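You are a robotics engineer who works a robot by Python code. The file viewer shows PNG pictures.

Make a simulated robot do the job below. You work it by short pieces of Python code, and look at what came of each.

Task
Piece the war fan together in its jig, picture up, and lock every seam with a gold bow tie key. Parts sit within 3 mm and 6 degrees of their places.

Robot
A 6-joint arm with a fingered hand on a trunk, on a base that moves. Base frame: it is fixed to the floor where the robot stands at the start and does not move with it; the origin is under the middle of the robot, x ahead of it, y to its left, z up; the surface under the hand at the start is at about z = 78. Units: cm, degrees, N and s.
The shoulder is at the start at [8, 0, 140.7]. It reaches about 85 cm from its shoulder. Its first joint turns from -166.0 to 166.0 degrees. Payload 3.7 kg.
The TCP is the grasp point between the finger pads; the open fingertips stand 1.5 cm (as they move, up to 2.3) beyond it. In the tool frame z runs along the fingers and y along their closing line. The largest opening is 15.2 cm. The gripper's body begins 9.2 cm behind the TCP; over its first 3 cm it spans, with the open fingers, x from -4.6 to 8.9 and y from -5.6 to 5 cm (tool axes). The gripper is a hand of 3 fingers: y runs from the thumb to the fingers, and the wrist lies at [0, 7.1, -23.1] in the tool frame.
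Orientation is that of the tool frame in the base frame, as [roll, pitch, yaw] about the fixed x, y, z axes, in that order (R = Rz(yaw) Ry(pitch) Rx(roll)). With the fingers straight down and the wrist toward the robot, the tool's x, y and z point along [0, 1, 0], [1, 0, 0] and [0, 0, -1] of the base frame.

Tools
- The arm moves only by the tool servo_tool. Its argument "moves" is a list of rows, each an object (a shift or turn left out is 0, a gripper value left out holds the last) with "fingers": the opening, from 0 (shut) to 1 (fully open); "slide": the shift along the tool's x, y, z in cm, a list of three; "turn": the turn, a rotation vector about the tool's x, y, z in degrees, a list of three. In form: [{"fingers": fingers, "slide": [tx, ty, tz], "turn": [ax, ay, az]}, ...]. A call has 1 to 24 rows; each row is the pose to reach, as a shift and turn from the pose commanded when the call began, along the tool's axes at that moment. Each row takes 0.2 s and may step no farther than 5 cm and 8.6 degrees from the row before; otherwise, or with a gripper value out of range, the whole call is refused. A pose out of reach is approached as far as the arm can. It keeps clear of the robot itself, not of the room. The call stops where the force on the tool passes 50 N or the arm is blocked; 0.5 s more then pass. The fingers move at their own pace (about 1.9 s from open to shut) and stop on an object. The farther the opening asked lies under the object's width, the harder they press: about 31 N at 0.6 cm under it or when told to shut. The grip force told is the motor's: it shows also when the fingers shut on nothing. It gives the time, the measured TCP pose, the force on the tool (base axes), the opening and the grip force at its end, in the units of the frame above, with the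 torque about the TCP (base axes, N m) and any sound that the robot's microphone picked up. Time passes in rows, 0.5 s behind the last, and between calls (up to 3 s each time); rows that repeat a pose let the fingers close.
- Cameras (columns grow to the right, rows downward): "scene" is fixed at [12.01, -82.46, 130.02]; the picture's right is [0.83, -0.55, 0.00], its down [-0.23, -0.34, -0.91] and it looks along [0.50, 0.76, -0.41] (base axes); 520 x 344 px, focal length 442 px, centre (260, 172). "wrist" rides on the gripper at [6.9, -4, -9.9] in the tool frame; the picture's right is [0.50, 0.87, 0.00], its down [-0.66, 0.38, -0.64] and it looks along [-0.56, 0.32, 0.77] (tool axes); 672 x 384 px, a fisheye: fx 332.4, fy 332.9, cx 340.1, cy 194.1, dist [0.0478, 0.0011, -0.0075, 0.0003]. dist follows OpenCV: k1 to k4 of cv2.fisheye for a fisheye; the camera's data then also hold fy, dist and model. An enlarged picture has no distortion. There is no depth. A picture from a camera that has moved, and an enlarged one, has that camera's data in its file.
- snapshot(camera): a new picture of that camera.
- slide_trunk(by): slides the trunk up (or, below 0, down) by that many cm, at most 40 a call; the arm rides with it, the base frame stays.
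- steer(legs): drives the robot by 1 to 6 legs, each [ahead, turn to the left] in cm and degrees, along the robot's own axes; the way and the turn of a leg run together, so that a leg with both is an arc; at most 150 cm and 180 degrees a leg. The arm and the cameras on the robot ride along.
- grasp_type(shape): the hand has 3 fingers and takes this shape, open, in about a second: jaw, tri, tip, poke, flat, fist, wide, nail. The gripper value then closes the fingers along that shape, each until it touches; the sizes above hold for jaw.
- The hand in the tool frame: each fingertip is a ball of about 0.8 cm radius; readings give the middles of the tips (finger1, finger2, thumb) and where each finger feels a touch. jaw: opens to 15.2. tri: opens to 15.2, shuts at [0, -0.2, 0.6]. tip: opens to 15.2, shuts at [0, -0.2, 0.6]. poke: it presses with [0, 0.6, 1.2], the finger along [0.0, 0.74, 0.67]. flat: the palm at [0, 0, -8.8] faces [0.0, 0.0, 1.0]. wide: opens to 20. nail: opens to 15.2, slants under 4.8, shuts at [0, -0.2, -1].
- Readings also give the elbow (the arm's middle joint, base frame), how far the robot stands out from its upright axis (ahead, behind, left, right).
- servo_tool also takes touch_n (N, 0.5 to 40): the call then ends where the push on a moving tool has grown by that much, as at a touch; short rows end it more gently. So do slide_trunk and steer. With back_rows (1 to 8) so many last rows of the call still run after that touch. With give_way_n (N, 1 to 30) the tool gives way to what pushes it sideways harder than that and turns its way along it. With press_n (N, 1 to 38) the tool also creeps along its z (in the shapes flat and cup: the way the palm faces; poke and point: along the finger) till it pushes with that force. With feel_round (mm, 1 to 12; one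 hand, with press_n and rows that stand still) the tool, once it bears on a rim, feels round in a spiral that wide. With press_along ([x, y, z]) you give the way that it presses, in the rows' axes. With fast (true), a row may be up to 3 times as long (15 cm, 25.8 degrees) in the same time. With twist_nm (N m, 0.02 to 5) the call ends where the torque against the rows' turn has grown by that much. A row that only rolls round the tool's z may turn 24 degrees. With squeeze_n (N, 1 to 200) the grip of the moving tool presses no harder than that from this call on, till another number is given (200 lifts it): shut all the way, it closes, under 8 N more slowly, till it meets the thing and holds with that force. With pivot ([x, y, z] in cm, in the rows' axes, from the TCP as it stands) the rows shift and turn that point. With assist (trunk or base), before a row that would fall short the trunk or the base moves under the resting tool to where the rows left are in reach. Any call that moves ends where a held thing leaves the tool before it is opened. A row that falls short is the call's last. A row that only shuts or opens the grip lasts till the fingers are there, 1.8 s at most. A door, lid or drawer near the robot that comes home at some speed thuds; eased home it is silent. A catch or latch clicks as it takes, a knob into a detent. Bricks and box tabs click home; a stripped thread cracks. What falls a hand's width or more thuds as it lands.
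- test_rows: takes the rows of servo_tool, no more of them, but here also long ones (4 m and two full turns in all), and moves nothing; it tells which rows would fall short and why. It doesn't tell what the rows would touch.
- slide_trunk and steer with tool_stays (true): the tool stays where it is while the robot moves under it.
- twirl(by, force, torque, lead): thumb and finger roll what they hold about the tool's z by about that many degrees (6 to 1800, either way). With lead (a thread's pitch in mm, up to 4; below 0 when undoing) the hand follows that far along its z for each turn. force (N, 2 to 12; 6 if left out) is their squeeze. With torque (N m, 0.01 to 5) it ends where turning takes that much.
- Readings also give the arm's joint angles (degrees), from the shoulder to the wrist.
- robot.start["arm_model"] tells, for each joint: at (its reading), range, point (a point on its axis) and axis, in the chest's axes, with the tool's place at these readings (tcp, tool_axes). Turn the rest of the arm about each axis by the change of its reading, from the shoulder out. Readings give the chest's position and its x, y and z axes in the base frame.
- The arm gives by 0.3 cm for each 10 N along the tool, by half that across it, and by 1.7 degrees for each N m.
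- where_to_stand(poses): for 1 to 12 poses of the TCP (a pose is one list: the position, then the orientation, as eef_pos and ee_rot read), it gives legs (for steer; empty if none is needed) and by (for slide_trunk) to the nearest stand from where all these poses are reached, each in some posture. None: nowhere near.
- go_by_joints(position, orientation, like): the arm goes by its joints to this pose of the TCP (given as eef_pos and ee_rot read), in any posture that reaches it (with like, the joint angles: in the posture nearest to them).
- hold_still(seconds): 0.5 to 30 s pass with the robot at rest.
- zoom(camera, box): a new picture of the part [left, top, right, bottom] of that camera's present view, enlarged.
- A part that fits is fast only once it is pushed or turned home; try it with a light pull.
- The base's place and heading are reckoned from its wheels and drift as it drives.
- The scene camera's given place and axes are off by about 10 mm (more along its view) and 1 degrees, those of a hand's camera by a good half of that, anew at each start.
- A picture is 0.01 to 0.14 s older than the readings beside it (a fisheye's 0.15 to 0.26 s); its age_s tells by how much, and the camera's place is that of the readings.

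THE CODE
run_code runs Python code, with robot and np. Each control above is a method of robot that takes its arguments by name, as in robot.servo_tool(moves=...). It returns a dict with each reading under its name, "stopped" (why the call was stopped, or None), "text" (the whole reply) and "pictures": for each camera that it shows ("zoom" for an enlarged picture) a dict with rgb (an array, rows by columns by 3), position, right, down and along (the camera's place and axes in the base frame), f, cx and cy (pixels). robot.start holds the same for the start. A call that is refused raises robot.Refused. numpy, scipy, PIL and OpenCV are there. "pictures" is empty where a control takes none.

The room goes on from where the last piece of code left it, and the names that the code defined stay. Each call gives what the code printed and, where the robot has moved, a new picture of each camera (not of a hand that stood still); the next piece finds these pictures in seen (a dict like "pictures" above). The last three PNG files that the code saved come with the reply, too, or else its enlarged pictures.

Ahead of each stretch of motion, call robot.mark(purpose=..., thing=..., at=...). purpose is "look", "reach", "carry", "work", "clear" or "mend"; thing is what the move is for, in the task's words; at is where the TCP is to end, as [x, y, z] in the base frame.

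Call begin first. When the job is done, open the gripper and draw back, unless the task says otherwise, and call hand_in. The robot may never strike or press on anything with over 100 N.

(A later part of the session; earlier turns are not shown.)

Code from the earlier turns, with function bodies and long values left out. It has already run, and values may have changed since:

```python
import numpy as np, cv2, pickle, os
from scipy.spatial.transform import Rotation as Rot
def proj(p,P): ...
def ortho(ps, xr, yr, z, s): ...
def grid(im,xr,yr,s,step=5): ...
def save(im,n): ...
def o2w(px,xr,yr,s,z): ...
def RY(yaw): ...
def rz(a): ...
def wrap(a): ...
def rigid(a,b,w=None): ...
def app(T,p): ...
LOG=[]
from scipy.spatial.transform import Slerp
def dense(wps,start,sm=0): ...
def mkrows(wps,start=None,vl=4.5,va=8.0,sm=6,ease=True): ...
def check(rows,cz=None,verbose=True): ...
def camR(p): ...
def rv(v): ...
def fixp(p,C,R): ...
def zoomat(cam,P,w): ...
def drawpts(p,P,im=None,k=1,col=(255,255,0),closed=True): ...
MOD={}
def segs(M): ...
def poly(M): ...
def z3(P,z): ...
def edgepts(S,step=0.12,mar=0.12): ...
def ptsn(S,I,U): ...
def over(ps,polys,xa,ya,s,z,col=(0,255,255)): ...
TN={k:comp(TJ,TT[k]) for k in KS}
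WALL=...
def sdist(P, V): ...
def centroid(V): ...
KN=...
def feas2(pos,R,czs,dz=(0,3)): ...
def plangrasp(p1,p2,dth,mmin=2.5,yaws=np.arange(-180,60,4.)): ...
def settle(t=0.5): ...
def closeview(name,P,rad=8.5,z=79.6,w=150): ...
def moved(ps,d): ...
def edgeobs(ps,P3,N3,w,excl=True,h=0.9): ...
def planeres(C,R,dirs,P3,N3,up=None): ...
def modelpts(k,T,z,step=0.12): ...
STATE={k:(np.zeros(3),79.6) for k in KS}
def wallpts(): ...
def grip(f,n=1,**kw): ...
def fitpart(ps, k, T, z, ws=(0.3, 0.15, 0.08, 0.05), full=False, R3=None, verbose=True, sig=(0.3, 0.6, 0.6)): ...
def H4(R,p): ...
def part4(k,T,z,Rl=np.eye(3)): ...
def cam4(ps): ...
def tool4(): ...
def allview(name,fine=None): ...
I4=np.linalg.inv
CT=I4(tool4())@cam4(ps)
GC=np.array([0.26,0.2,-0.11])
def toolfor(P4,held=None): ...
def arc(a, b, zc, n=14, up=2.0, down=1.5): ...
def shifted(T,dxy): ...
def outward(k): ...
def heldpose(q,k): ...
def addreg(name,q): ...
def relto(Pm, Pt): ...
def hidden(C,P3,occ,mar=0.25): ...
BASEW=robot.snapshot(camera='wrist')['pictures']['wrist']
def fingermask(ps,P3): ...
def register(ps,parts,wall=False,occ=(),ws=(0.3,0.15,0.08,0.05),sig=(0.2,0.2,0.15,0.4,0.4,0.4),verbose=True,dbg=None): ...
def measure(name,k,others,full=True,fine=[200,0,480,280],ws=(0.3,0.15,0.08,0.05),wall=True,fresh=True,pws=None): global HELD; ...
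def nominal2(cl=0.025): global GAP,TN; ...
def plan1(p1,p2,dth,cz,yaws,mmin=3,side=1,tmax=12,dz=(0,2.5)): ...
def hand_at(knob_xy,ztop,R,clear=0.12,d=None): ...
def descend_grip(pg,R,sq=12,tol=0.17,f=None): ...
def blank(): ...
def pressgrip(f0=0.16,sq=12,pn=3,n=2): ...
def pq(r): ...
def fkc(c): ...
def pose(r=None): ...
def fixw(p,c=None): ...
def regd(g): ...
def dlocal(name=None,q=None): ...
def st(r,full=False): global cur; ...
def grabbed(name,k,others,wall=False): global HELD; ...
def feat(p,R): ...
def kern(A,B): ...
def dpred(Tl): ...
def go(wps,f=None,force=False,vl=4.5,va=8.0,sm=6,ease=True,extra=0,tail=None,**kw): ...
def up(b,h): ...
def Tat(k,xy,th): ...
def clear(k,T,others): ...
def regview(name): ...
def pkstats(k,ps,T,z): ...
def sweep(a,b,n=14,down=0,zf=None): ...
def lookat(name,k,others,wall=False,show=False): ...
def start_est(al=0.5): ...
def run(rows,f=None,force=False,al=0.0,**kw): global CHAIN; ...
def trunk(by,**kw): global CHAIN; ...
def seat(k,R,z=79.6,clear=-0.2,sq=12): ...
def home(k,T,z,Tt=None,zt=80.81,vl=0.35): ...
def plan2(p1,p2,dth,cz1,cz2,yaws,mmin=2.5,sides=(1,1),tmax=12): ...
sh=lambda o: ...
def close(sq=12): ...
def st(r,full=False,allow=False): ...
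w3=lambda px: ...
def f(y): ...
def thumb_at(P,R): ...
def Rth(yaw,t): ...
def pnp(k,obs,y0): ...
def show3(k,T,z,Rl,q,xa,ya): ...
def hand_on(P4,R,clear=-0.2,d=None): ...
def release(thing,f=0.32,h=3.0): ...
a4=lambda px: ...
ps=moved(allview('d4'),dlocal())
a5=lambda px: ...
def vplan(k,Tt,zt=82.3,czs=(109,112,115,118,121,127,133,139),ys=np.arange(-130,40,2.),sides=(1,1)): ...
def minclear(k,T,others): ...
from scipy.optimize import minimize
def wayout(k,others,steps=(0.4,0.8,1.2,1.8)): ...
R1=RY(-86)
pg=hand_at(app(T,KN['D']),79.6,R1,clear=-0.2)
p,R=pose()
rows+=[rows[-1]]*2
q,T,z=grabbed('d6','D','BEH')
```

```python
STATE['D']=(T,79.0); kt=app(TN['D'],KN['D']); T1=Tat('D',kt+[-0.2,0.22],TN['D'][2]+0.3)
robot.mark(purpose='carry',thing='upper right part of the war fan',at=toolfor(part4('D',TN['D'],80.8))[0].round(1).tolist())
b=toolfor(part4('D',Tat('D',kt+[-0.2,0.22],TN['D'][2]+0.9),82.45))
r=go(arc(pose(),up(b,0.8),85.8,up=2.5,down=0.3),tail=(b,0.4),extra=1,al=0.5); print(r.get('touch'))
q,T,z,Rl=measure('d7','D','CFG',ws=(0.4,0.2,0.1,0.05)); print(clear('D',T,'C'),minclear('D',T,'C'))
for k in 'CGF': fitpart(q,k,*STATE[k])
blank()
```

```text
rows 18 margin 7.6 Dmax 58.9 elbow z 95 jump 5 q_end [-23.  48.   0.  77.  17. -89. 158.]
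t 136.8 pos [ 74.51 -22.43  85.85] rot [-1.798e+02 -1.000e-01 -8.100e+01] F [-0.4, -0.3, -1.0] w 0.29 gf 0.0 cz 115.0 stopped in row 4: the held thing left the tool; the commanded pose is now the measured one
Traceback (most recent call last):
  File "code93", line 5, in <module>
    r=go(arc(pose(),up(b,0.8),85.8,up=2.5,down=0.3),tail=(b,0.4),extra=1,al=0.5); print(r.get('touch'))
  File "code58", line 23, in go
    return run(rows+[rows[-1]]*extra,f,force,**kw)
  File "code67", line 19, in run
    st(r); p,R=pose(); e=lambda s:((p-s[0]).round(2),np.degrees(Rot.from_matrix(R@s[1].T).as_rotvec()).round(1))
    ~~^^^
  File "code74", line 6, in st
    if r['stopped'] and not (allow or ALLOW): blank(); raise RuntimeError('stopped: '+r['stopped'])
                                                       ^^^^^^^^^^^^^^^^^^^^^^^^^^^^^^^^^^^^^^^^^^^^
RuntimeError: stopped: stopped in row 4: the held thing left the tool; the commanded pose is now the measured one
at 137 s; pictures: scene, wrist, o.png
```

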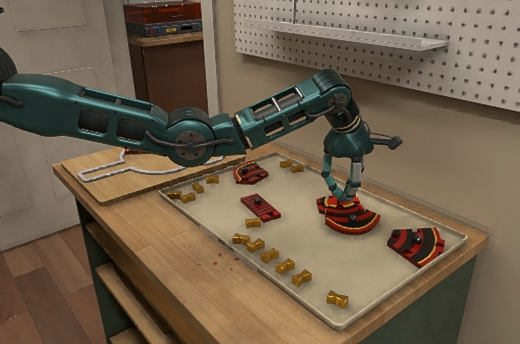

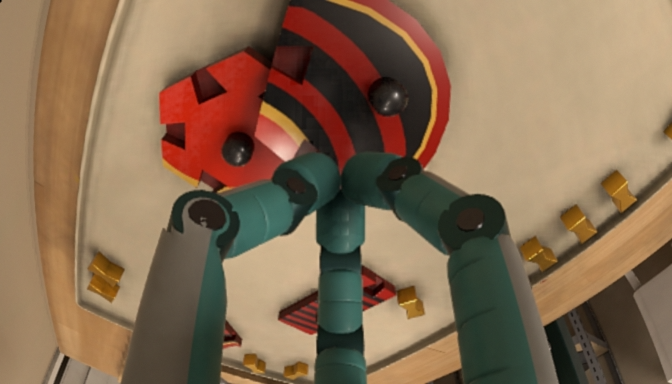

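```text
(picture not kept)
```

```python
settle()
ps=moved(allview('d8',[140,0,480,200]),dpred(tool4())); save(grid(over(ps,[app(STATE[k][0],poly(MOD[k])) for k in 'BD'],(62,88),(-40,-10),36,79.6),(62,88),(-40,-10),36),'o1.png')
zs=zoomat('scene',np.array([75,-24,81]),100); save(cv2.resize(zs['rgb'],None,fx=2,fy=2),'o2.png')
print(LOG[-2]['text'])
```

```text
t 137.5 pos [ 74.65 -22.24  85.78] rot [-179.9   -0.3  -80.9] F [-0.53, -0.26, 0.22] w 0.01 gf 12.3 cz 114.93 
time: 136.8
eef_pos: [74.66, -22.46, 85.82]
ee_rot: [-179.7, -0.1, -80.8]
wrist_force: [-0.4, -0.3, -1.0]
torque: [0.05, -0.02, 0.03]
gripper_width: 0.29
grip_force: 0.0
shape: jaw
fingertips: [[0.8, 0.45, 0.61], [-0.77, 0.49, 0.65], [-0.01, -0.98, 0.62]]
joint angles: [23.8, 62.9, 0.0, 48.6, 20.8, -77.0, 148.7]
elbow: [44.25, -12.87, 102.58]
joints allow a turn about the tool's z of: [20.0, -30.0]
trunk travel left (down, up): [-51.0, 33.0]
robot x, y, heading: [6.8, 0.14, 0.3]
stands out: [74.9, 26.8, 30.4, 31.2]
chest position: [6.73, -0.27, 115.0]
chest axes: [[1.0, 0.0003, 0.0008], [-0.0003, 1.0, 0.0029], [-0.0008, -0.0029, 1.0]]
stopped in row 4: the held thing left the tool; the commanded pose is now the measured one
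at 138 s; pictures: scene, wrist, o1.png, o2.png
```

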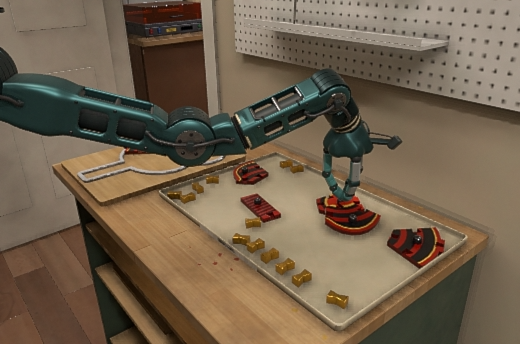

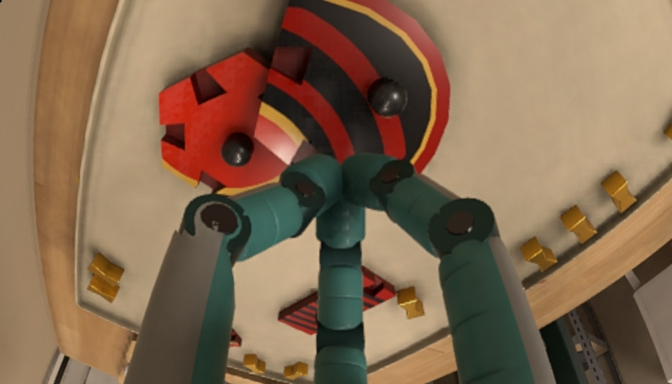

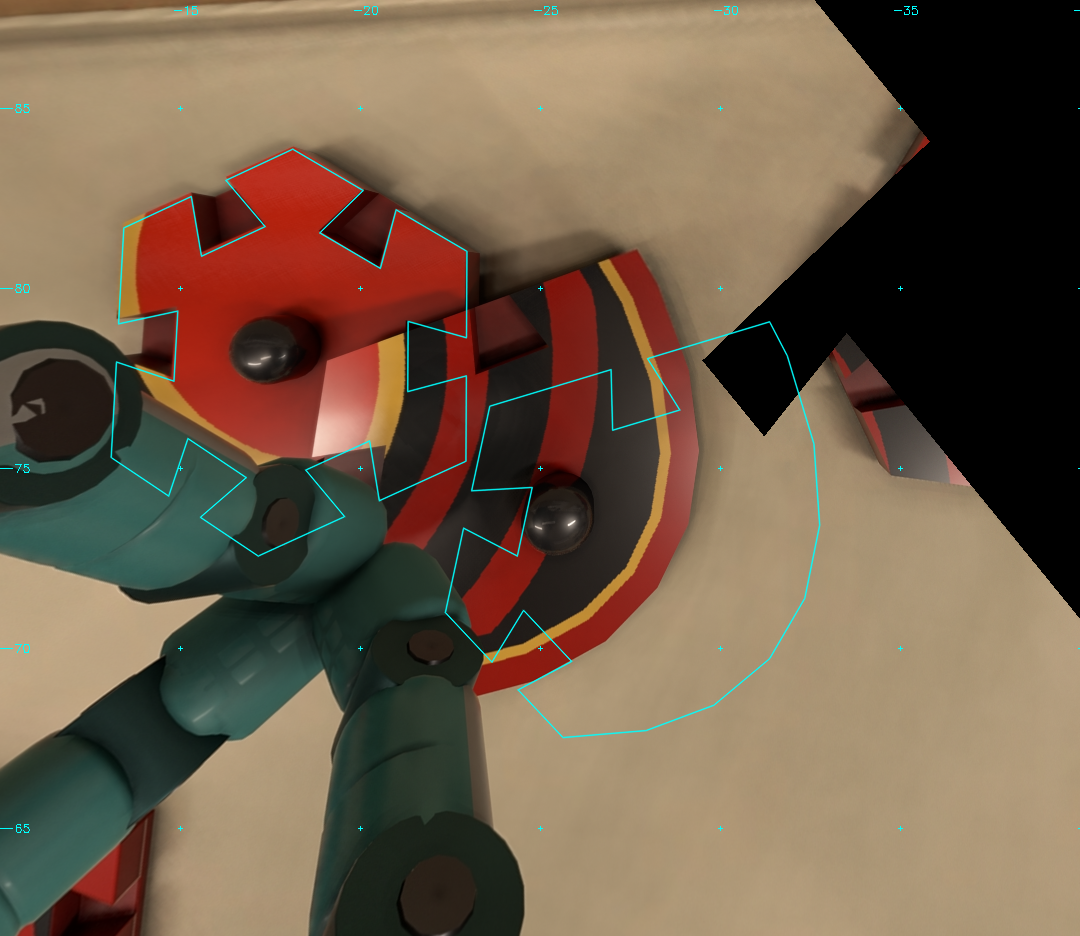

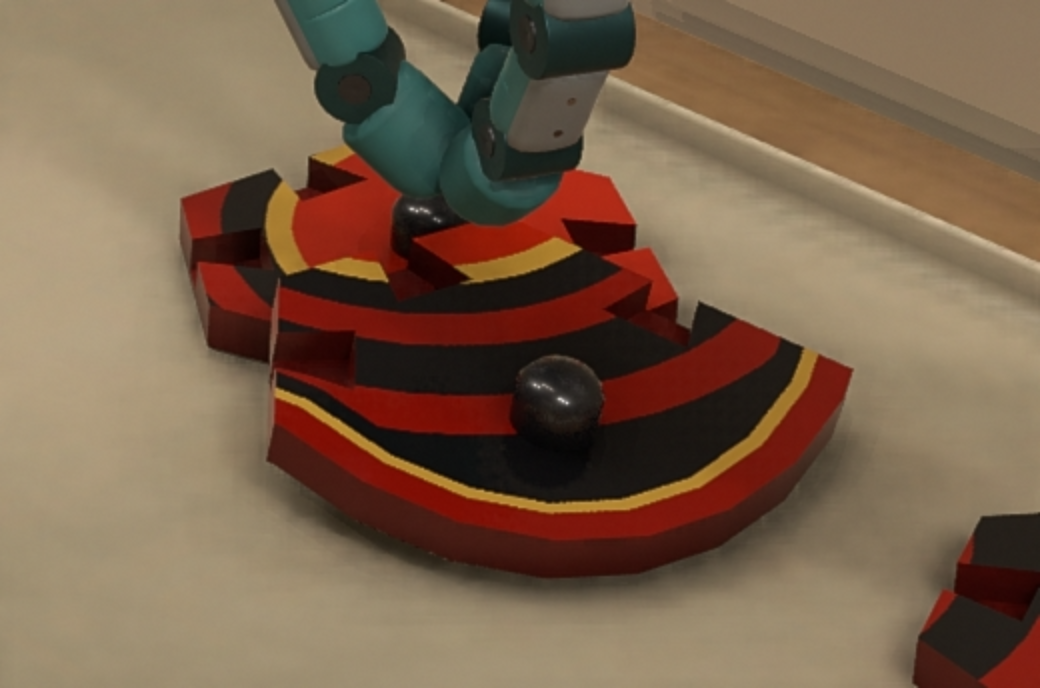

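```python
q,d=register(ps,'H',ws=(0.3,0.15,0.08,0.05),sig=(0.08,0.08,0.08,0.1,0.1,0.1)); bw=fixp(BASEW,q[0]['position'],camR(q[0]))
T,z,Rl=pnp('D',[(3,zs,(426,184.5)),(2,zs,(236,110)),(1,zs,(140,139)),(0,zs,(138,187)),(3,bw,(290,-8)) ,(2,bw,(254,119))][:4]+[(2,bw,(254,121))],[74,-25.6,80.2,8,-5,-22])
T,z,Rl=fitpart(q,'D',T,z,full=True,R3=Rl,sig=(0.3,2,2),ws=(0.4,0.2,0.1,0.05)); PD=part4('D',T,z,Rl); print(PD[:3,2])
robot.mark(purpose='mend',thing='upper right part of the war fan',at=[74,-25.6,86])
r=st(robot.grasp_type(shape='nail'),True); blank()
```

```text
reg [-0.008  0.008  0.015  0.012  0.009  0.002] n [58] med 0.003
pnp [ 74.35 -25.48  80.79   1.08   7.13 -21.07] 0.51
part D knob [ 74.221 -25.689] turn -21.30 z 80.808 lean [2.45 4.93] d [-0.13 -0.21 -0.21] n 163 med 0.007
[ 0.08586293 -0.04268583  0.99539212]
t 138.4 pos [ 74.65 -22.27  85.78] rot [-179.9   -0.3  -80.9] F [0.6, -0.4, 0.0] w 14.01 gf 0.0 cz 114.93 
time: 138.4
eef_pos: [74.68, -22.26, 85.77]
ee_rot: [-180.0, -0.3, -80.9]
wrist_force: [0.6, -0.4, 0.0]
torque: [0.01, 0.02, 0.0]
gripper_width: 14.01
grip_force: 0.0
shape: nail
fingertips: [[6.73, 3.92, 0.91], [-6.6, 3.79, 0.9], [-0.01, -8.17, 0.72]]
joint angles: [23.8, 62.9, 0.0, 48.6, 20.8, -77.0, 148.7]
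elbow: [44.25, -12.87, 102.58]
trunk travel left (down, up): [-51.0, 33.0]
robot x, y, heading: [6.8, 0.14, 0.3]
stands out: [76.9, 26.8, 30.4, 31.0]
chest position: [6.89, -0.04, 114.93]
chest axes: [[1.0, 0.0005, -0.0001], [-0.0005, 1.0, 0.0002], [0.0001, -0.0002, 1.0]]
at 138 s; pictures: scene, wrist, o.png
```

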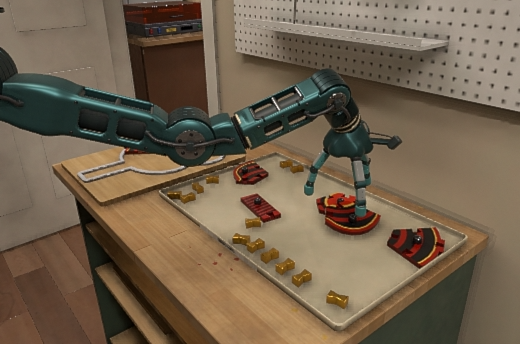

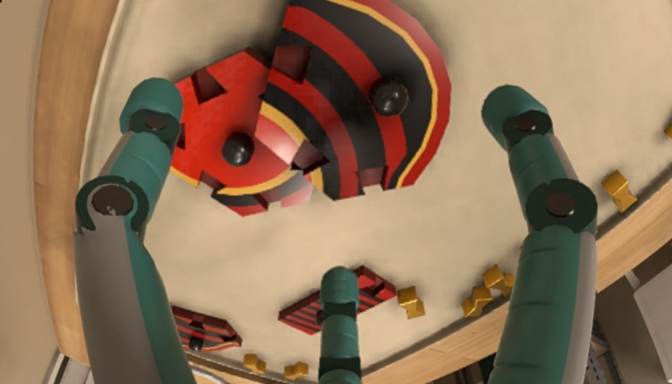

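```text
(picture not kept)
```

```python
ps=moved(allview('d9',[140,0,480,230]),dpred(tool4())); q,d=register(ps,'HE',sig=(0.1,0.1,0.1,0.12,0.12,0.12)); bw=fixp(BASEW,q[0]['position'],camR(q[0]))
T,z,Rl=pnp('D',[(3,zs,(426,184.5)),(1,zs,(140,139)),(0,zs,(138,187)),(3,bw,(290,6)),(2,bw,(263,98)),(1,bw,(335,200)),(0,bw,(413,184))],[74,-25.6,80.2,8,-5,-22])
T,z,Rl=fitpart(q,'D',T,z,full=True,R3=Rl,sig=(0.3,2,2),ws=(0.3,0.15,0.08,0.05)); PD=part4('D',T,z,Rl); n_=PD[:3,2]; print(n_.round(3))
top=z3(poly(MOD['D'])-KN['D'],0)@PD[:3,:3].T+PD[:3,3]; save(drawpts(zs,top,None,2),'o1.png')
for yaw in (-98,-94,-90,-86,-80,-74):
    R=Rl@RY(yaw); print(yaw,end=' '); check([(hand_on(PD,R),R),(hand_on(PD,R)+3*n_,R)])
```

```text
reg [-0.014  0.013  0.045  0.03   0.033  0.017] n [42, 42] med 0.007
pnp [ 74.4  -25.57  81.01  -9.16  10.44 -19.45] 1.24
part D knob [ 74.268 -25.523] turn -22.07 z 81.098 lean [-6.24 10.33] d [-0.13  0.05 -2.53] n 107 med 0.004
[0.179 0.108 0.978]
-98 rows 2 margin -5.7 Dmax 61.6 elbow z 110 jump 3 q_end [ 20.  79.   0.  13.   0. -61. 165.]
-94 rows 2 margin -6.2 Dmax 61.7 elbow z 110 jump 3 q_end [ 21.  79.   0.  13.   3. -62. 160.]
-90 rows 2 margin -6.8 Dmax 61.8 elbow z 110 jump 3 q_end [ 21.  79.   0.  13.   6. -63. 156.]
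-86 rows 2 margin -7.7 Dmax 62.0 elbow z 110 jump 3 q_end [ 21.  79.   0.  13.   9. -64. 151.]
-80 rows 2 margin -9.3 Dmax 62.3 elbow z 110 jump 3 q_end [ 22.  79.   0.  13.  13. -66. 144.]
-74 rows 2 margin -11.4 Dmax 62.7 elbow z 110 jump 3 q_end [ 23.  79.   0.  13.  16. -69. 138.]
at 139 s; pictures: o1.png
```

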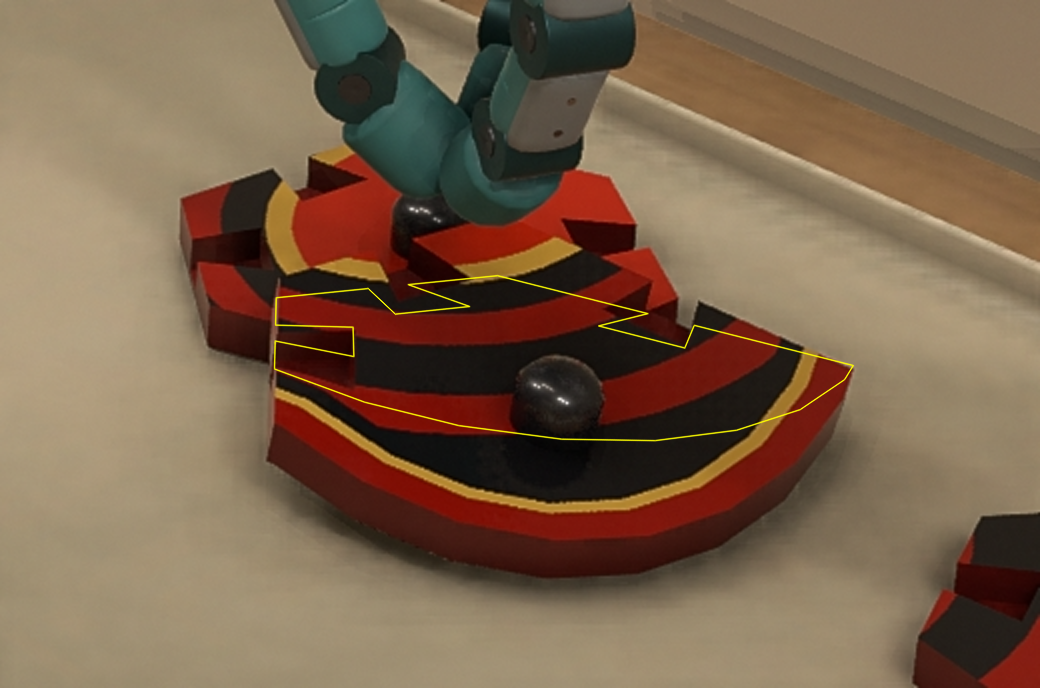

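```python
T,z,Rl=pnp('D',[(3,zs,(426,184.5)),(1,zs,(140,139)),(0,zs,(136.5,212)),(3,bw,(290,6)),(2,bw,(263,98)),(1,bw,(335,200)),(0,bw,(413,184))],[74,-25.6,80.2,8,-5,-22])
T,z,Rl=fitpart(q,'D',T,z,full=True,R3=Rl,sig=(0.3,2,2),ws=(0.3,0.15,0.08,0.05)); PD=part4('D',T,z,Rl); n_=PD[:3,2]; print(n_.round(3))
top=z3(poly(MOD['D'])-KN['D'],0)@PD[:3,:3].T+PD[:3,3]; save(drawpts(zs,top,None,2),'o1.png')
for yaw in (-102,-98,-94,-90,-86,-80,-74):
    R=Rl@RY(yaw); print(yaw,end=' '); check([(hand_on(PD,R),R),(hand_on(PD,R)+3*n_,R)])
```

```text
pnp [ 74.21 -25.63  80.52  -2.35   5.32 -20.46] 1.43
part D knob [ 74.141 -25.533] turn -21.62 z 80.435 lean [-0.81  3.73] d [-0.07  0.1  -1.14] n 168 med 0.006
[0.065 0.014 0.998]
-102 rows 2 margin 3.6 Dmax 59.7 elbow z 104 jump 4 q_end [ 23.  67.   0.  37.   6. -69. 168.]
-98 rows 2 margin 3.2 Dmax 59.8 elbow z 104 jump 4 q_end [ 24.  68.   0.  36.   9. -69. 163.]
-94 rows 2 margin 2.6 Dmax 59.9 elbow z 105 jump 4 q_end [ 24.  68.   0.  35.  12. -69. 159.]
-90 rows 2 margin 1.7 Dmax 60.1 elbow z 105 jump 4 q_end [ 24.  69.   0.  33.  15. -69. 154.]
-86 rows 2 margin 0.7 Dmax 60.3 elbow z 106 jump 5 q_end [ 25.  70.   0.  31.  17. -69. 149.]
-80 rows 2 margin -1.1 Dmax 60.6 elbow z 108 jump 6 q_end [ 25.  73.   0.  25.  21. -69. 142.]
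-74 rows 2 margin -3.3 Dmax 61.1 elbow z 110 jump 3 q_end [ 26.  78.   0.  13.  26. -65. 133.]
at 139 s; pictures: o1.png
```

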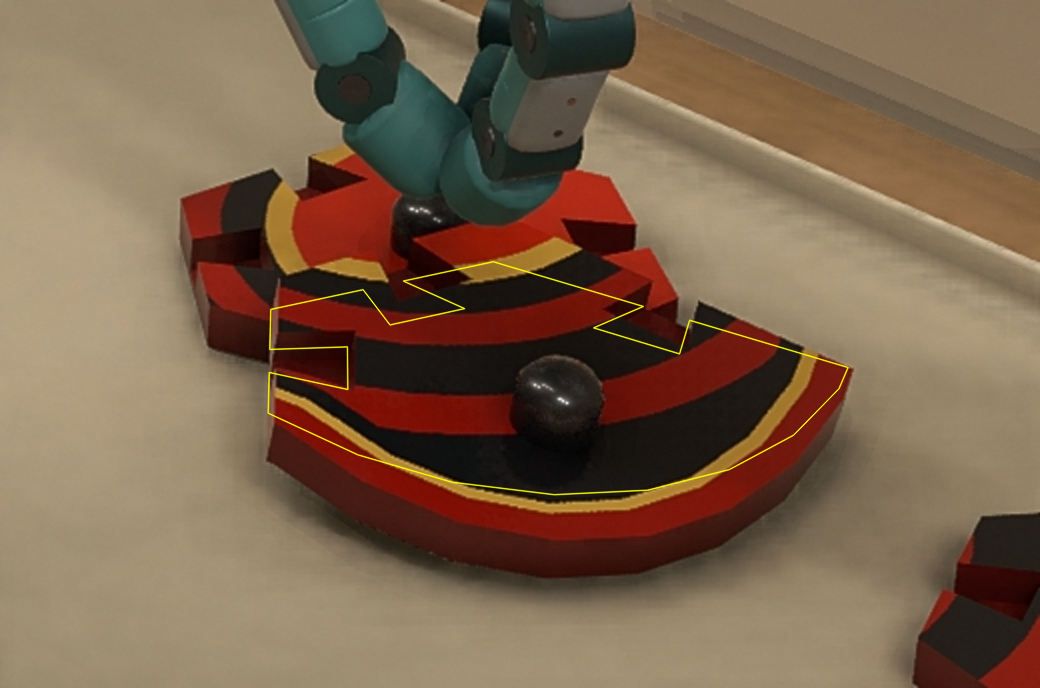

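```python
save(grid(ortho(q,(66,84),(-32,-14),80.3,50),(66,84),(-32,-14),50),'o1.png')
```

```text
at 139 s; pictures: o1.png
```

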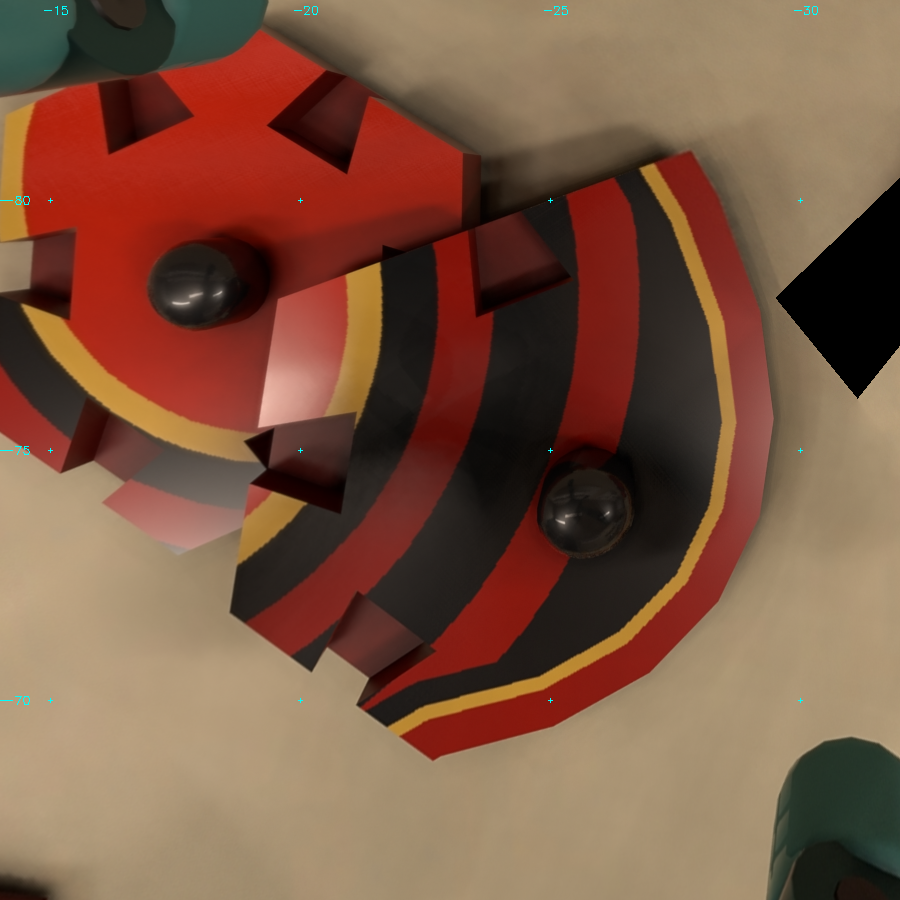

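```python
w6=lambda px:proj(bw,o2w(px,(66,84),(-32,-14),50,80.3))
T,z,Rl=pnp('D',[(3,zs,(426,184.5)),(3,bw,w6((692,151))),(2,bw,w6((278,298))),(1,bw,w6((230,611))),(0,bw,w6((434,760))),(1,zs,(140,139)),(0,zs,(136.5,212))],[74,-25.6,80.2,12,-8,-22])
T,z,Rl=fitpart(q,'D',T,z,full=True,R3=Rl,sig=(0.3,2,2),ws=(0.3,0.15,0.08,0.05)); PD=part4('D',T,z,Rl); n_=PD[:3,2]; print(n_.round(3))
top=z3(poly(MOD['D'])-KN['D'],0)@PD[:3,:3].T+PD[:3,3]; save(drawpts(zs,top,None,2),'o1.png')
for yaw in (-102,-98,-94,-90,-86,-80,-74):
    R=Rl@RY(yaw); print(yaw,end=' '); check([(hand_on(PD,R),R),(hand_on(PD,R)+3*n_,R)])
```

```text
pnp [ 74.1  -25.75  80.22  11.15   0.19 -21.37] 0.04
part D knob [ 74.156 -25.775] turn -21.47 z 80.286 lean [11.25 -1.62] d [ 0.05 -0.03 -0.03] n 307 med 0.006
[-0.028 -0.195  0.98 ]
-102 rows 2 margin 1.4 Dmax 60.1 elbow z 105 jump 4 q_end [ 29.  69.   0.  32.  21. -66. 164.]
-98 rows 2 margin 0.7 Dmax 60.3 elbow z 105 jump 4 q_end [ 30.  69.   0.  31.  24. -66. 159.]
-94 rows 2 margin -0.2 Dmax 60.5 elbow z 106 jump 5 q_end [ 30.  70.   0.  28.  28. -66. 154.]
-90 rows 2 margin -1.3 Dmax 60.7 elbow z 108 jump 7 q_end [ 31.  72.   0.  24.  31. -66. 148.]
-86 rows 2 margin -2.6 Dmax 60.9 elbow z 109 jump 3 q_end [ 31.  76.   0.  15.  35. -63. 141.]
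-80 rows 2 margin -4.8 Dmax 61.4 elbow z 109 jump 3 q_end [ 32.  77.   0.  13.  38. -65. 134.]
-74 rows 2 margin -7.4 Dmax 61.9 elbow z 109 jump 3 q_end [ 32.  77.   0.  13.  41. -68. 128.]
at 139 s; pictures: o1.png
```

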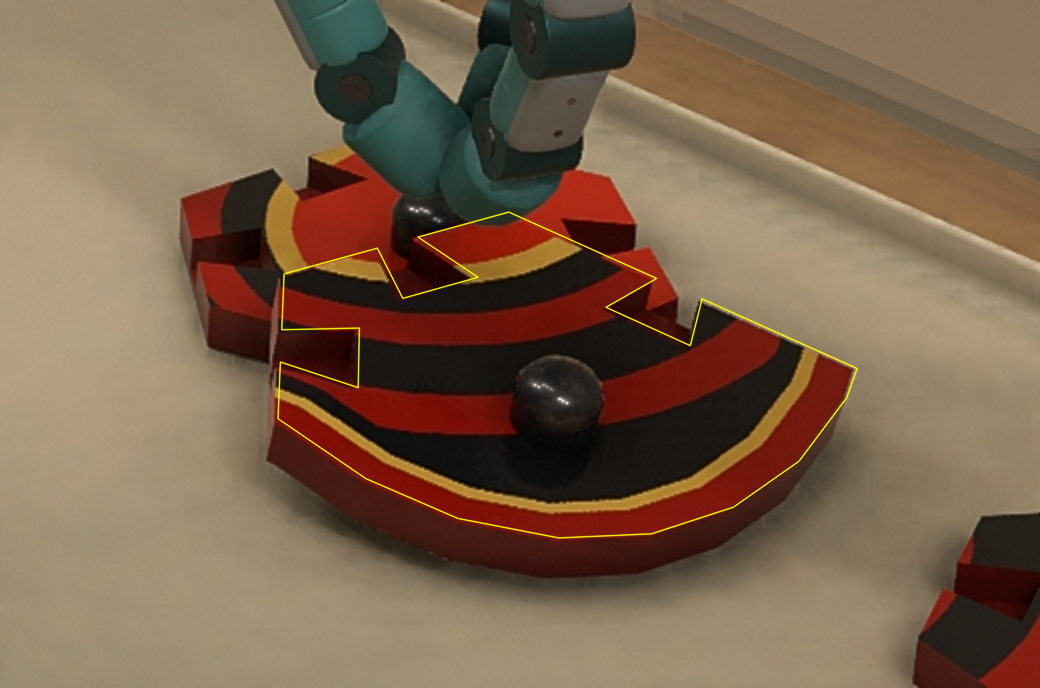

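```python
R1=rv([8,-3,0])@RY(-92); pg=hand_on(PD,R1); print(pg); check([(pg-1.2*n_,R1),(pg,R1)])
r=go([(pg+2.6*n_,R1)],f=0.2,vl=1.2,extra=6); print(r['fingertips'])
zs=zoomat('scene',pose()[0],60); zw=zoomat('wrist',pose()[0],220)
save(cv2.resize(zs['rgb'],None,fx=2,fy=2),'o1.png'); save(zw['rgb'],'o2.png')
```

```text
[ 74.25585362 -25.53397392  81.88519141]
rows 2 margin 4.2 Dmax 59.6 elbow z 103 jump 2 q_end [ 29.  64.   0.  37.  26. -66. 153.]
rows 11 margin 6.0 Dmax 59.2 elbow z 103 jump 3 q_end [ 30.  65.   0.  39.  26. -69. 154.]
t 141.3 pos [ 74.08 -26.12  84.35] rot [-177.6    8.   -91.9] F [0.1, 0.37, 0.04] w 3.12 gf 0.2 cz 114.93 
  err [-0.11 -0.08 -0.08] [-0.1  0.3 -0.1] | chain [29.6, 65.3, 0.0, 38.9, 25.6, -69.3, 153.9]
[[2.01, 1.11, -0.91], [-1.95, 1.14, -1.14], [-0.06, -2.43, -0.88]]
at 141 s; pictures: scene, wrist, o1.png, o2.png
```

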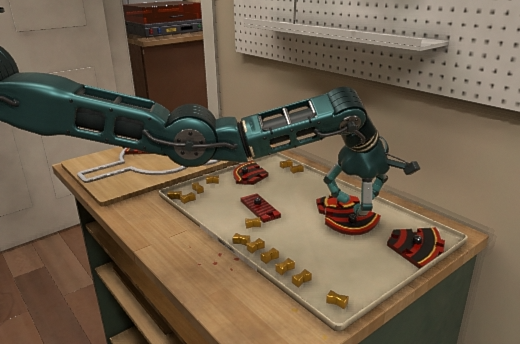

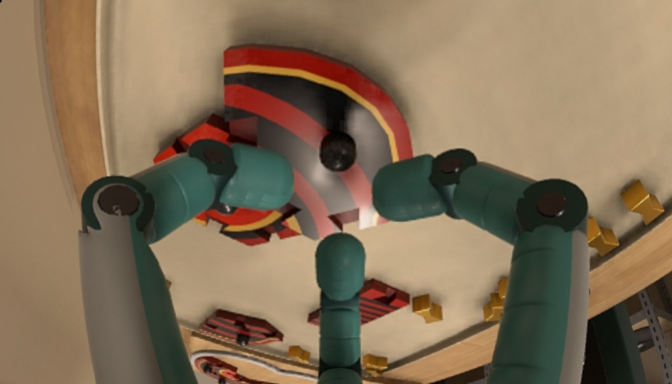

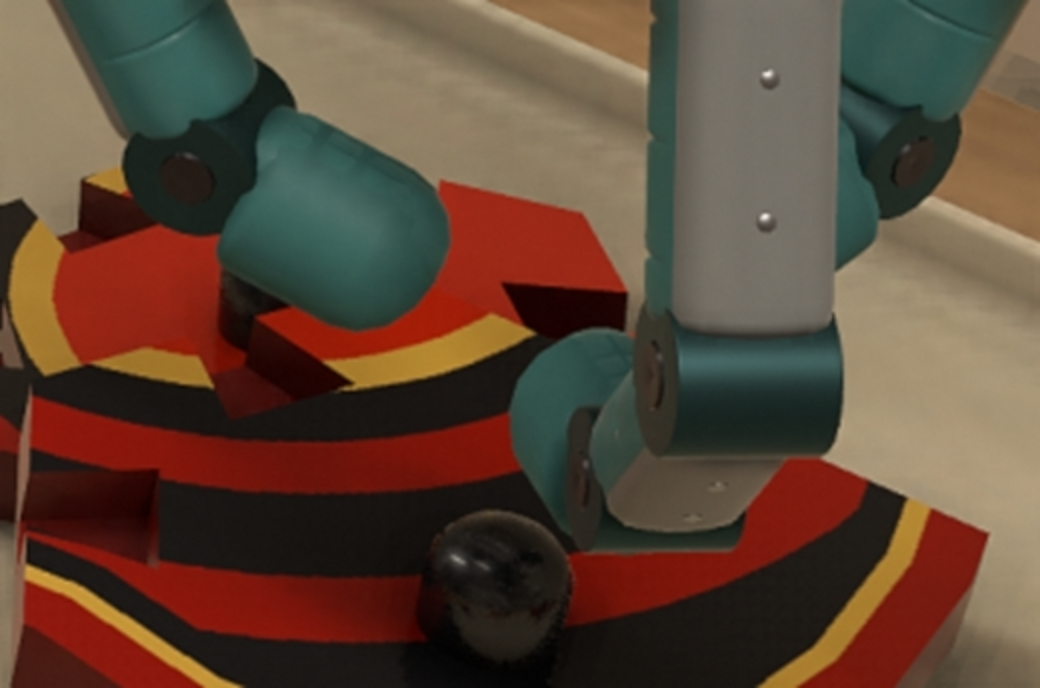

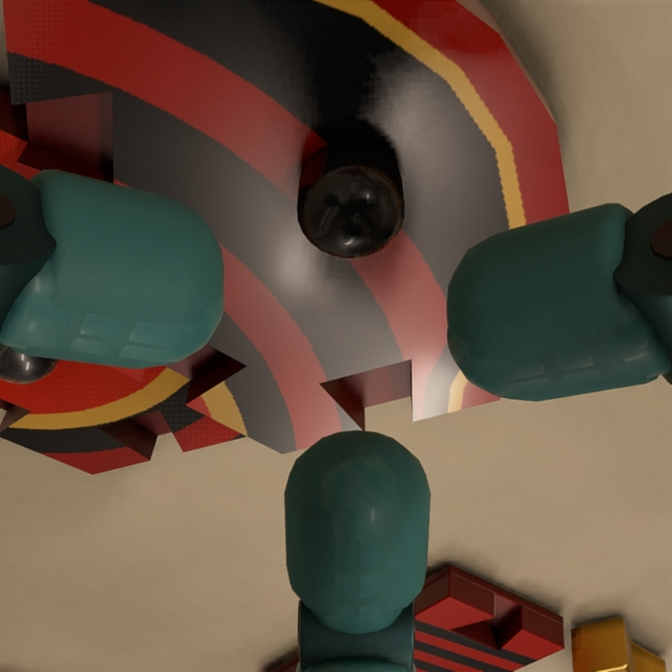

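```python
R1=rv([10,-2.5,0])@RY(-96); zt=-R1[:,2]
pg=hand_on(PD,R1,clear=0.0)-1.55*zt; check([(pg-0.3*zt,R1)])
go([(pg+0.7*zt,R1)],vl=1.0,al=0.5)
ALLOW=True; r=go([(pg-0.5*zt,R1)],vl=0.15,ease=False,touch_n=3); ALLOW=False; print(r['fingertips'],r.get('touch'),r['wrist_force'])
r=st(robot.servo_tool(moves=[{'fingers':0.0}]*3,press_n=3,squeeze_n=8)); print(r['fingertips'],r.get('touch'),r['wrist_force']); CHAIN=None
ps=moved(allview('d10',[200,0,480,280]),dpred(tool4())); T,z,Rl=fitpart(ps,'D',T,z,full=True,R3=Rl,sig=(0.3,2,2)); HELD=I4(cam4(ps))@part4('D',T,z,Rl); print('knob in tool',((CT@HELD)[:3,3]-GC).round(2),(CT@HELD)[:3,2].round(3))
zs=zoomat('scene',pose()[0],60); save(cv2.resize(zs['rgb'],None,fx=2,fy=2),'o1.png')
```

```text
rows 1 margin 1.8 Dmax 60.1 elbow z 104 jump 0 q_end [ 29.  65.   0.  31.  26. -61. 155.]
rows 5 margin 2.5 Dmax 59.9 elbow z 104 jump 2 q_end [ 29.  65.   0.  32.  26. -63. 156.]
t 142.7 pos [ 74.5  -25.41  81.32] rot [-178.    10.5  -95.8] F [0.0, 0.4, -0.6] w 3.11 gf 0.0 cz 114.94 
  err [0.19 0.04 0.13] [ 0.2 -0.5 -0. ] | chain [0.19 0.04 0.13] [ 0.2 -0.5 -0. ] [29.2, 65.1, 0.0, 32.5, 26.0, -62.7, 155.9]
rows 9 margin 1.7 Dmax 60.1 elbow z 104 jump 0 q_end [ 29.  65.   0.  30.  26. -61. 155.]
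t 144.8 pos [ 74.35 -25.22  80.11] rot [-178.4   10.3  -95.8] F [-0.1, 0.2, 1.2] w 3.11 gf 0.1 cz 114.94 
  err [-0.01  0.02  0.11] [ 0.1 -0.1  0. ] | chain [0.19 0.07 0.23] [ 0.3 -0.7 -0. ] [29.0, 64.7, 0.0, 30.9, 26.0, -61.1, 155.2]
[[2.03, 1.2, -1.02], [-2.02, 1.18, -1.06], [0.09, -2.44, -1.01]] [None, [-1.97, 1.23, -0.19], [-0.24, -2.19, -0.12]] [-0.1, 0.2, 1.2]
t 146.1 pos [ 74.21 -25.29  80.  ] rot [-178.5   10.3  -95.9] F [-0.52, -0.44, 3.22] w 1.66 gf 7.9 cz 114.93 
[[1.3, 0.75, -1.07], [-1.24, 0.65, -1.1], [0.02, -1.6, -1.13]] [[0.93, 0.37, -0.96], [-0.84, 0.41, -0.97], [0.12, -1.17, -0.96]] [0.3, -0.1, 1.6]
part D knob [ 74.098 -25.891] turn -21.39 z 80.190 lean [10.75 -2.92] d [-0.06 -0.12  0.08] n 234 med 0.003
knob in tool [ 0.05 -0.09 -0.33] [ 0.01   0.004 -1.   ]
at 146 s; pictures: scene, wrist, o1.png
```

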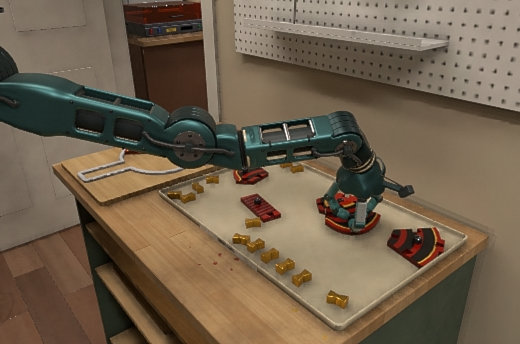

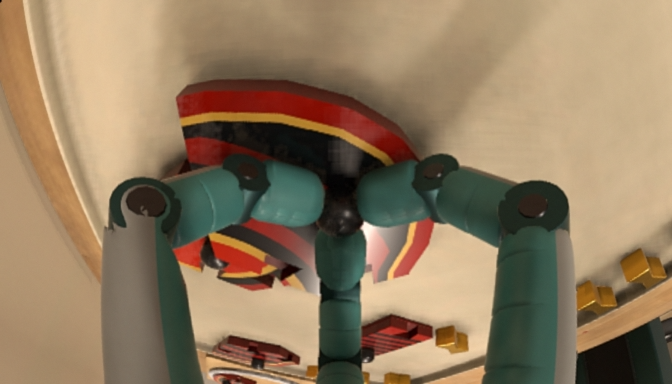

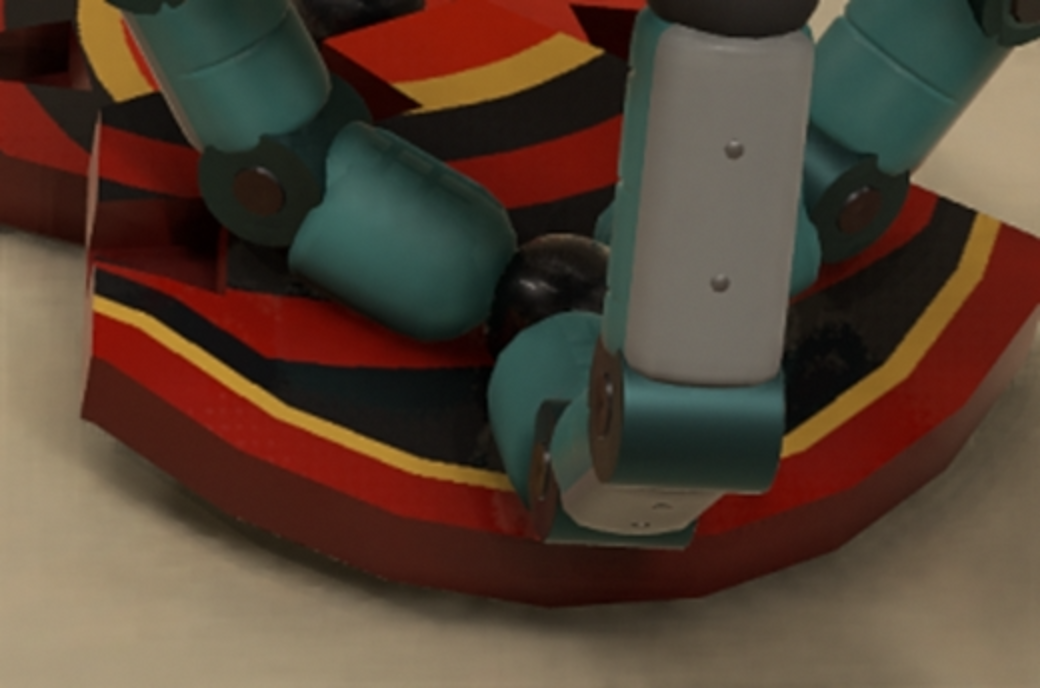

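```python
STATE['D']=(T,79.0); kd=app(T,KN['D'])
for cz in (115,121,127,133): print(cz,end=' '); check([toolfor(part4('D',TN['D'],zz)) for zz in (80.8,82.5)],cz)
p,R=pose(); b=toolfor(part4('D',Tat('D',kd+[-6.5,-1.5],T[2]),80.3))
rows=mkrows([(p+[-0.1,0,0.7],R),(p+[-2.5,-1,0.9],R),b],(p,R),vl=0.7,va=2); rows+=[rows[-1]]*2
r=run(rows,f=0.0,squeeze_n=14); print(r['fingertips'],r.get('touch'))
def inhand(name,k):
    global HELD
    ps=moved(allview(name,[200,0,480,280]),dpred(tool4())); T,z,Rl=heldpose(ps,k); T,z,Rl=fitpart(ps,k,T,z,full=True,R3=Rl,sig=(0.3,2,2)); HELD=I4(cam4(ps))@part4(k,T,z,Rl); print('knob in tool',((CT@HELD)[:3,3]-GC).round(2),(CT@HELD)[:3,2].round(3)); return T,z,Rl
T,z,Rl=inhand('d11','D'); blank()
```

```text
115 rows 2 margin 1.2 Dmax 51.8 elbow z 93 jump 3 q_end [-25.  46.   0.  78.   6. -85. 171.]
121 rows 2 margin 2.3 Dmax 53.5 elbow z 97 jump 3 q_end [-25.  42.   0.  73.   6. -75. 170.]
127 rows 2 margin 3.6 Dmax 55.7 elbow z 103 jump 3 q_end [-25.  39.   0.  64.   7. -64. 168.]
133 rows 2 margin 5.7 Dmax 58.5 elbow z 109 jump 5 q_end [-25.  39.   0.  51.   8. -51. 166.]
rows 14 margin 2.8 Dmax 59.9 elbow z 95 jump 4 q_end [ 29.  48.   0.  68.  14. -79. 159.]
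t 149.3 pos [ 67.98 -26.9   79.97] rot [179.6  -1.1 -96.4] F [-0.19, -0.14, -0.48] w 1.51 gf 14.0 cz 114.93 
  err [ 0.22  0.01 -0.08] [-0.4  0.2 -0.2] | chain [29.0, 48.3, 0.0, 67.5, 13.6, -78.5, 158.8]
[[1.3, 0.75, -1.07], [-1.24, 0.65, -1.1], [0.02, -1.6, -1.13]] [[0.86, 0.43, -0.77], [-0.65, 0.38, -0.76], [0.09, -1.0, -0.92]]
part D knob [ 67.864 -27.377] turn -22.56 z 80.251 lean [-0.98 -0.41] d [ 0.04  0.   -0.97] n 245 med 0.003
knob in tool [ 0.04 -0.13 -0.36] [ 0.002  0.016 -1.   ]
at 149 s; pictures: scene, wrist, o.png
```

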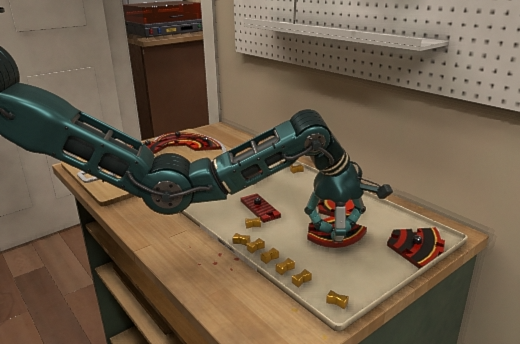

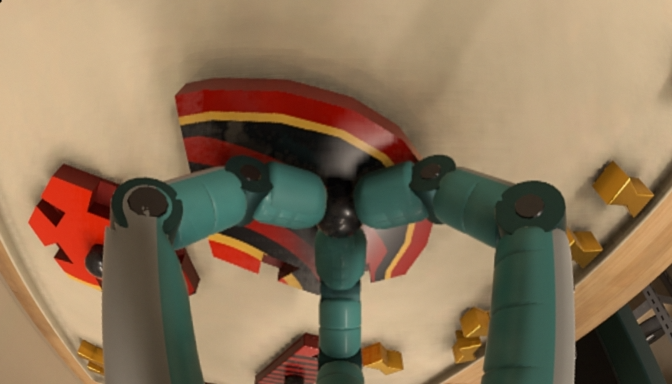

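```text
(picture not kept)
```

```python
def mkrows(wps,start=None,vl=4.5,va=8.0,sm=6,ease=True):
    start=start or pose(); Ps,Rs=dense(wps,start,sm)
    ds=np.maximum(np.linalg.norm(np.diff(Ps,axis=0),axis=1)/vl,np.degrees(Rot.from_matrix(np.transpose(Rs[:-1],(0,2,1))@Rs[1:]).magnitude())/va)
    S=np.r_[0,np.cumsum(np.maximum(ds,1e-6))]; L=S[-1]
    for n in range(1,200):
        w=np.ones(n)
        if ease and n>=8: w[:3]=[0.25,0.5,0.75]; w[-3:]=[0.75,0.5,0.25]
        elif ease and n>=4: w[0]=0.55;w[-1]=0.35;w[-2]=0.75
        if w.sum()>=L: break
    s=np.cumsum(w)/w.sum()*L; s[-1]=L
    P=np.stack([np.interp(s,S,Ps[:,i]) for i in range(3)],1); R=Slerp(S,Rot.from_matrix(Rs))(s).as_matrix()
    return list(zip(P,R))
robot.mark(purpose='carry',thing='upper right part of the war fan',at=toolfor(part4('D',TN['D'],80.8))[0].round(1).tolist())
trunk(10)
b=toolfor(part4('D',Tat('D',kt+[-0.2,0.22],TN['D'][2]+0.3),82.45))
r=go(sweep(pose(),up(b,0.6),down=2.5),vl=3.8,tail=(b,0.4),extra=1,al=0.5); print(r.get('touch'))
q,T,z,Rl=measure('d7','D','CFG',ws=(0.4,0.2,0.1,0.05)); print(clear('D',T,'C'),minclear('D',T,'C'))
for k in 'CGF': fitpart(q,k,*STATE[k])
save(over(q,[app(STATE[k][0],poly(MOD[k])) for k in 'CFG'],(52,77),(18,46),36,80.8),'o.png')
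```

```text
t 151.0 pos [ 67.88 -26.85  89.91] rot [179.5  -1.  -96.4] F [0.9, 0.2, -0.8] w 1.49 gf 14.0 cz 125.08 
rows 21 margin 3.8 Dmax 54.5 elbow z 101 jump 4 q_end [-25.  40.   0.  66.   8. -68. 168.]
t 155.7 pos [66.24 25.03 82.44] rot [ 1.79e+02 -1.00e-01 -5.32e+01] F [0.2, 0.0, -1.2] w 1.47 gf 14.3 cz 125.08 
  err [-0.21  0.09  0.25] [ 0.1 -0.   0.4] | chain [-0.25  0.14  0.21] [0.2 0.  0.4] [-24.6, 40.0, 0.0, 67.3, 8.1, -69.1, 167.5]
[[0.75, 0.39, -0.74], [-0.66, 0.33, -0.74], [0.11, -0.91, -0.94]]
reg [ 0.053 -0.011 -0.082 -0.005  0.061 -0.046] n [101, 56, 79, 69, 282] med 0.005
part D knob [66.482 25.08 ] turn 20.34 z 82.616 lean [0.44 0.33] d [ 0.02  0.01 -0.3 ] n 237 med 0.003
  off target [-0.34   0.317] 0.32
{'wall': 0.05, 'C': 0.1} 0.04687225924460285
part C knob [71.521 34.713] turn 1.29 z 80.800 lean [-0.  0.] d [-0.    0.    0.02] n 150 med 0.007
part G knob [66.862 44.451] turn 160.20 z 80.800 lean [-0. -0.] d [-0.01  0.    0.19] n 138 med 0.003
part F knob [56.055 42.95 ] turn 80.18 z 80.800 lean [ 0. -0.] d [-0.    0.    0.02] n 138 med 0.005
at 156 s; pictures: scene, wrist, o.png
```

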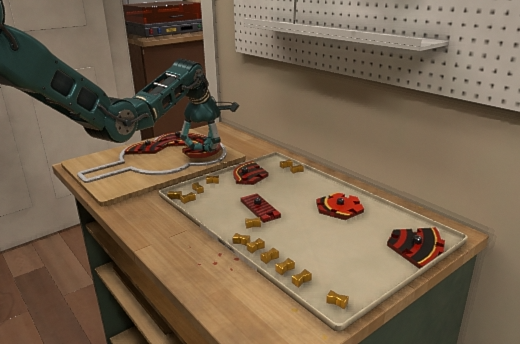

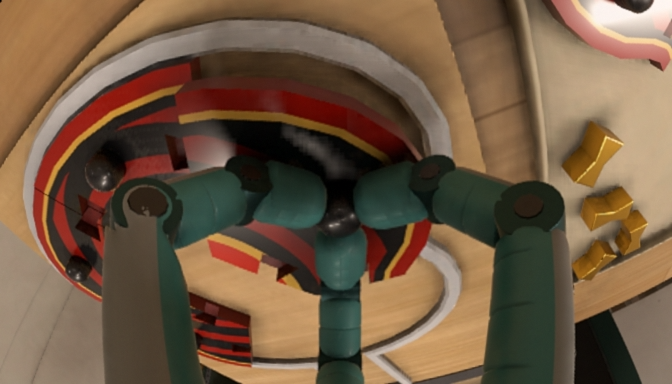

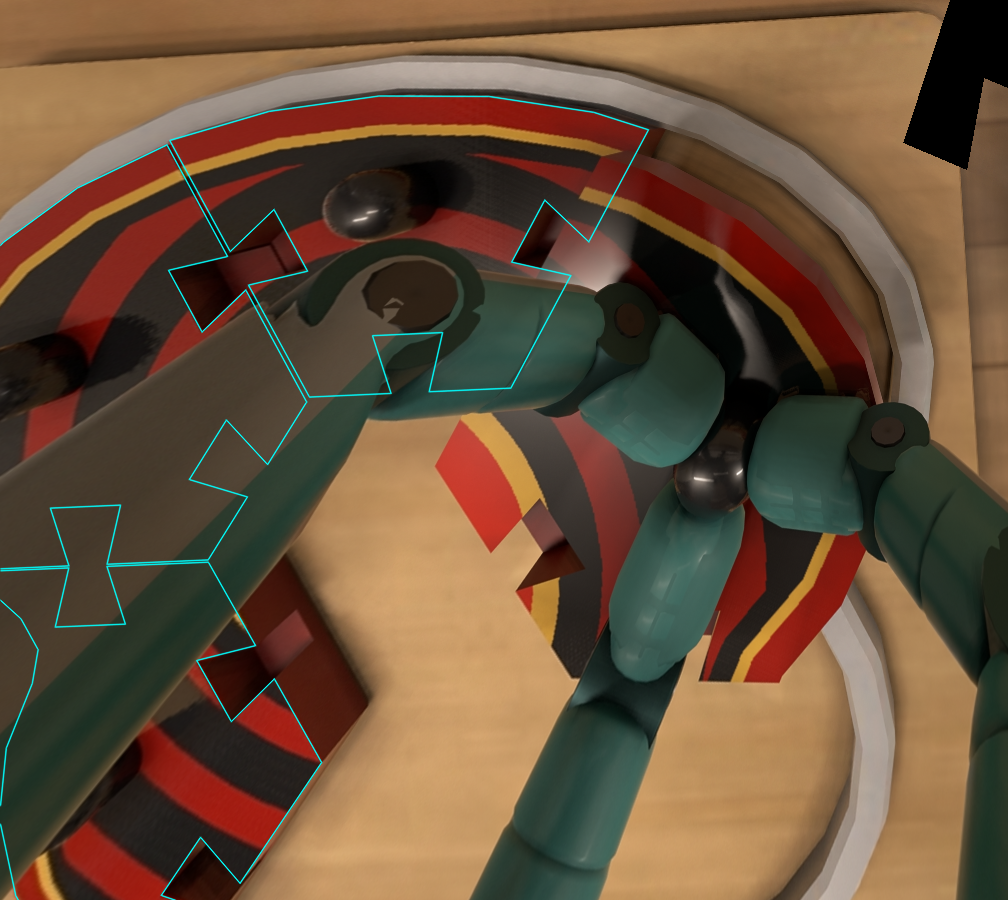

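```python
def bestpose(k,others,x0=(0,0,0),pull=0.05):
    kt=app(TN[k],KN[k]); f=lambda y:-minclear(k,Tat(k,kt+y[:2],TN[k][2]+y[2]*5),others)+pull*np.linalg.norm(y[:2])
    r=minimize(f,x0,method='Nelder-Mead',options=dict(xatol=0.004,fatol=0.002,initial_simplex=np.array(x0)+np.vstack([np.zeros(3),0.08*np.eye(3)])))
    Tb=Tat(k,kt+r.x[:2],TN[k][2]+r.x[2]*5); print('best',r.x[:2].round(2),round(r.x[2]*5,2),clear(k,Tb,others)); return Tb
def moveto(k,T,z,Rl,Tt,zt,vl=0.3,**kw):
    b=relto(part4(k,T,z,Rl),part4(k,Tt,zt)); return go([b],vl=vl,extra=1,**kw)
Tb=bestpose('D','C',(-0.15,0.15,0))
moveto('D',T,z,Rl,shifted(Tb,np.array([-0.03,-0.06])),81.8,vl=0.25)
q,T,z,Rl=measure('d12','D','CFG'); print(clear('D',T,'C')); blank()
```

```text
best [-0.05  0.12] -0.12 {'wall': 0.11, 'C': 0.11}
rows 6 margin 4.5 Dmax 54.6 elbow z 101 jump 0 q_end [-25.  40.   0.  66.   8. -67. 167.]
t 157.4 pos [66.49 24.77 81.59] rot [179.1  -0.6 -53.8] F [0.1, -0.3, -0.2] w 1.47 gf 14.0 cz 125.08 
  err [-0.01  0.   -0.03] [ 0.1 -0.  -0.2] | chain [-0.26  0.14  0.17] [0.3 0.  0.2] [-24.5, 39.8, 0.0, 65.8, 7.5, -67.2, 167.6]
reg [ 0.041  0.062 -0.034  0.008  0.018  0.058] n [96, 58, 98, 51, 279] med 0.005
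part D knob [66.728 24.882] turn 19.82 z 81.775 lean [ 0.05 -0.14] d [-0.    0.   -0.02] n 261 med 0.003
  off target [-0.095  0.119] -0.21
{'wall': 0.08, 'C': 0.13}
at 157 s; pictures: scene, wrist, o.png
```

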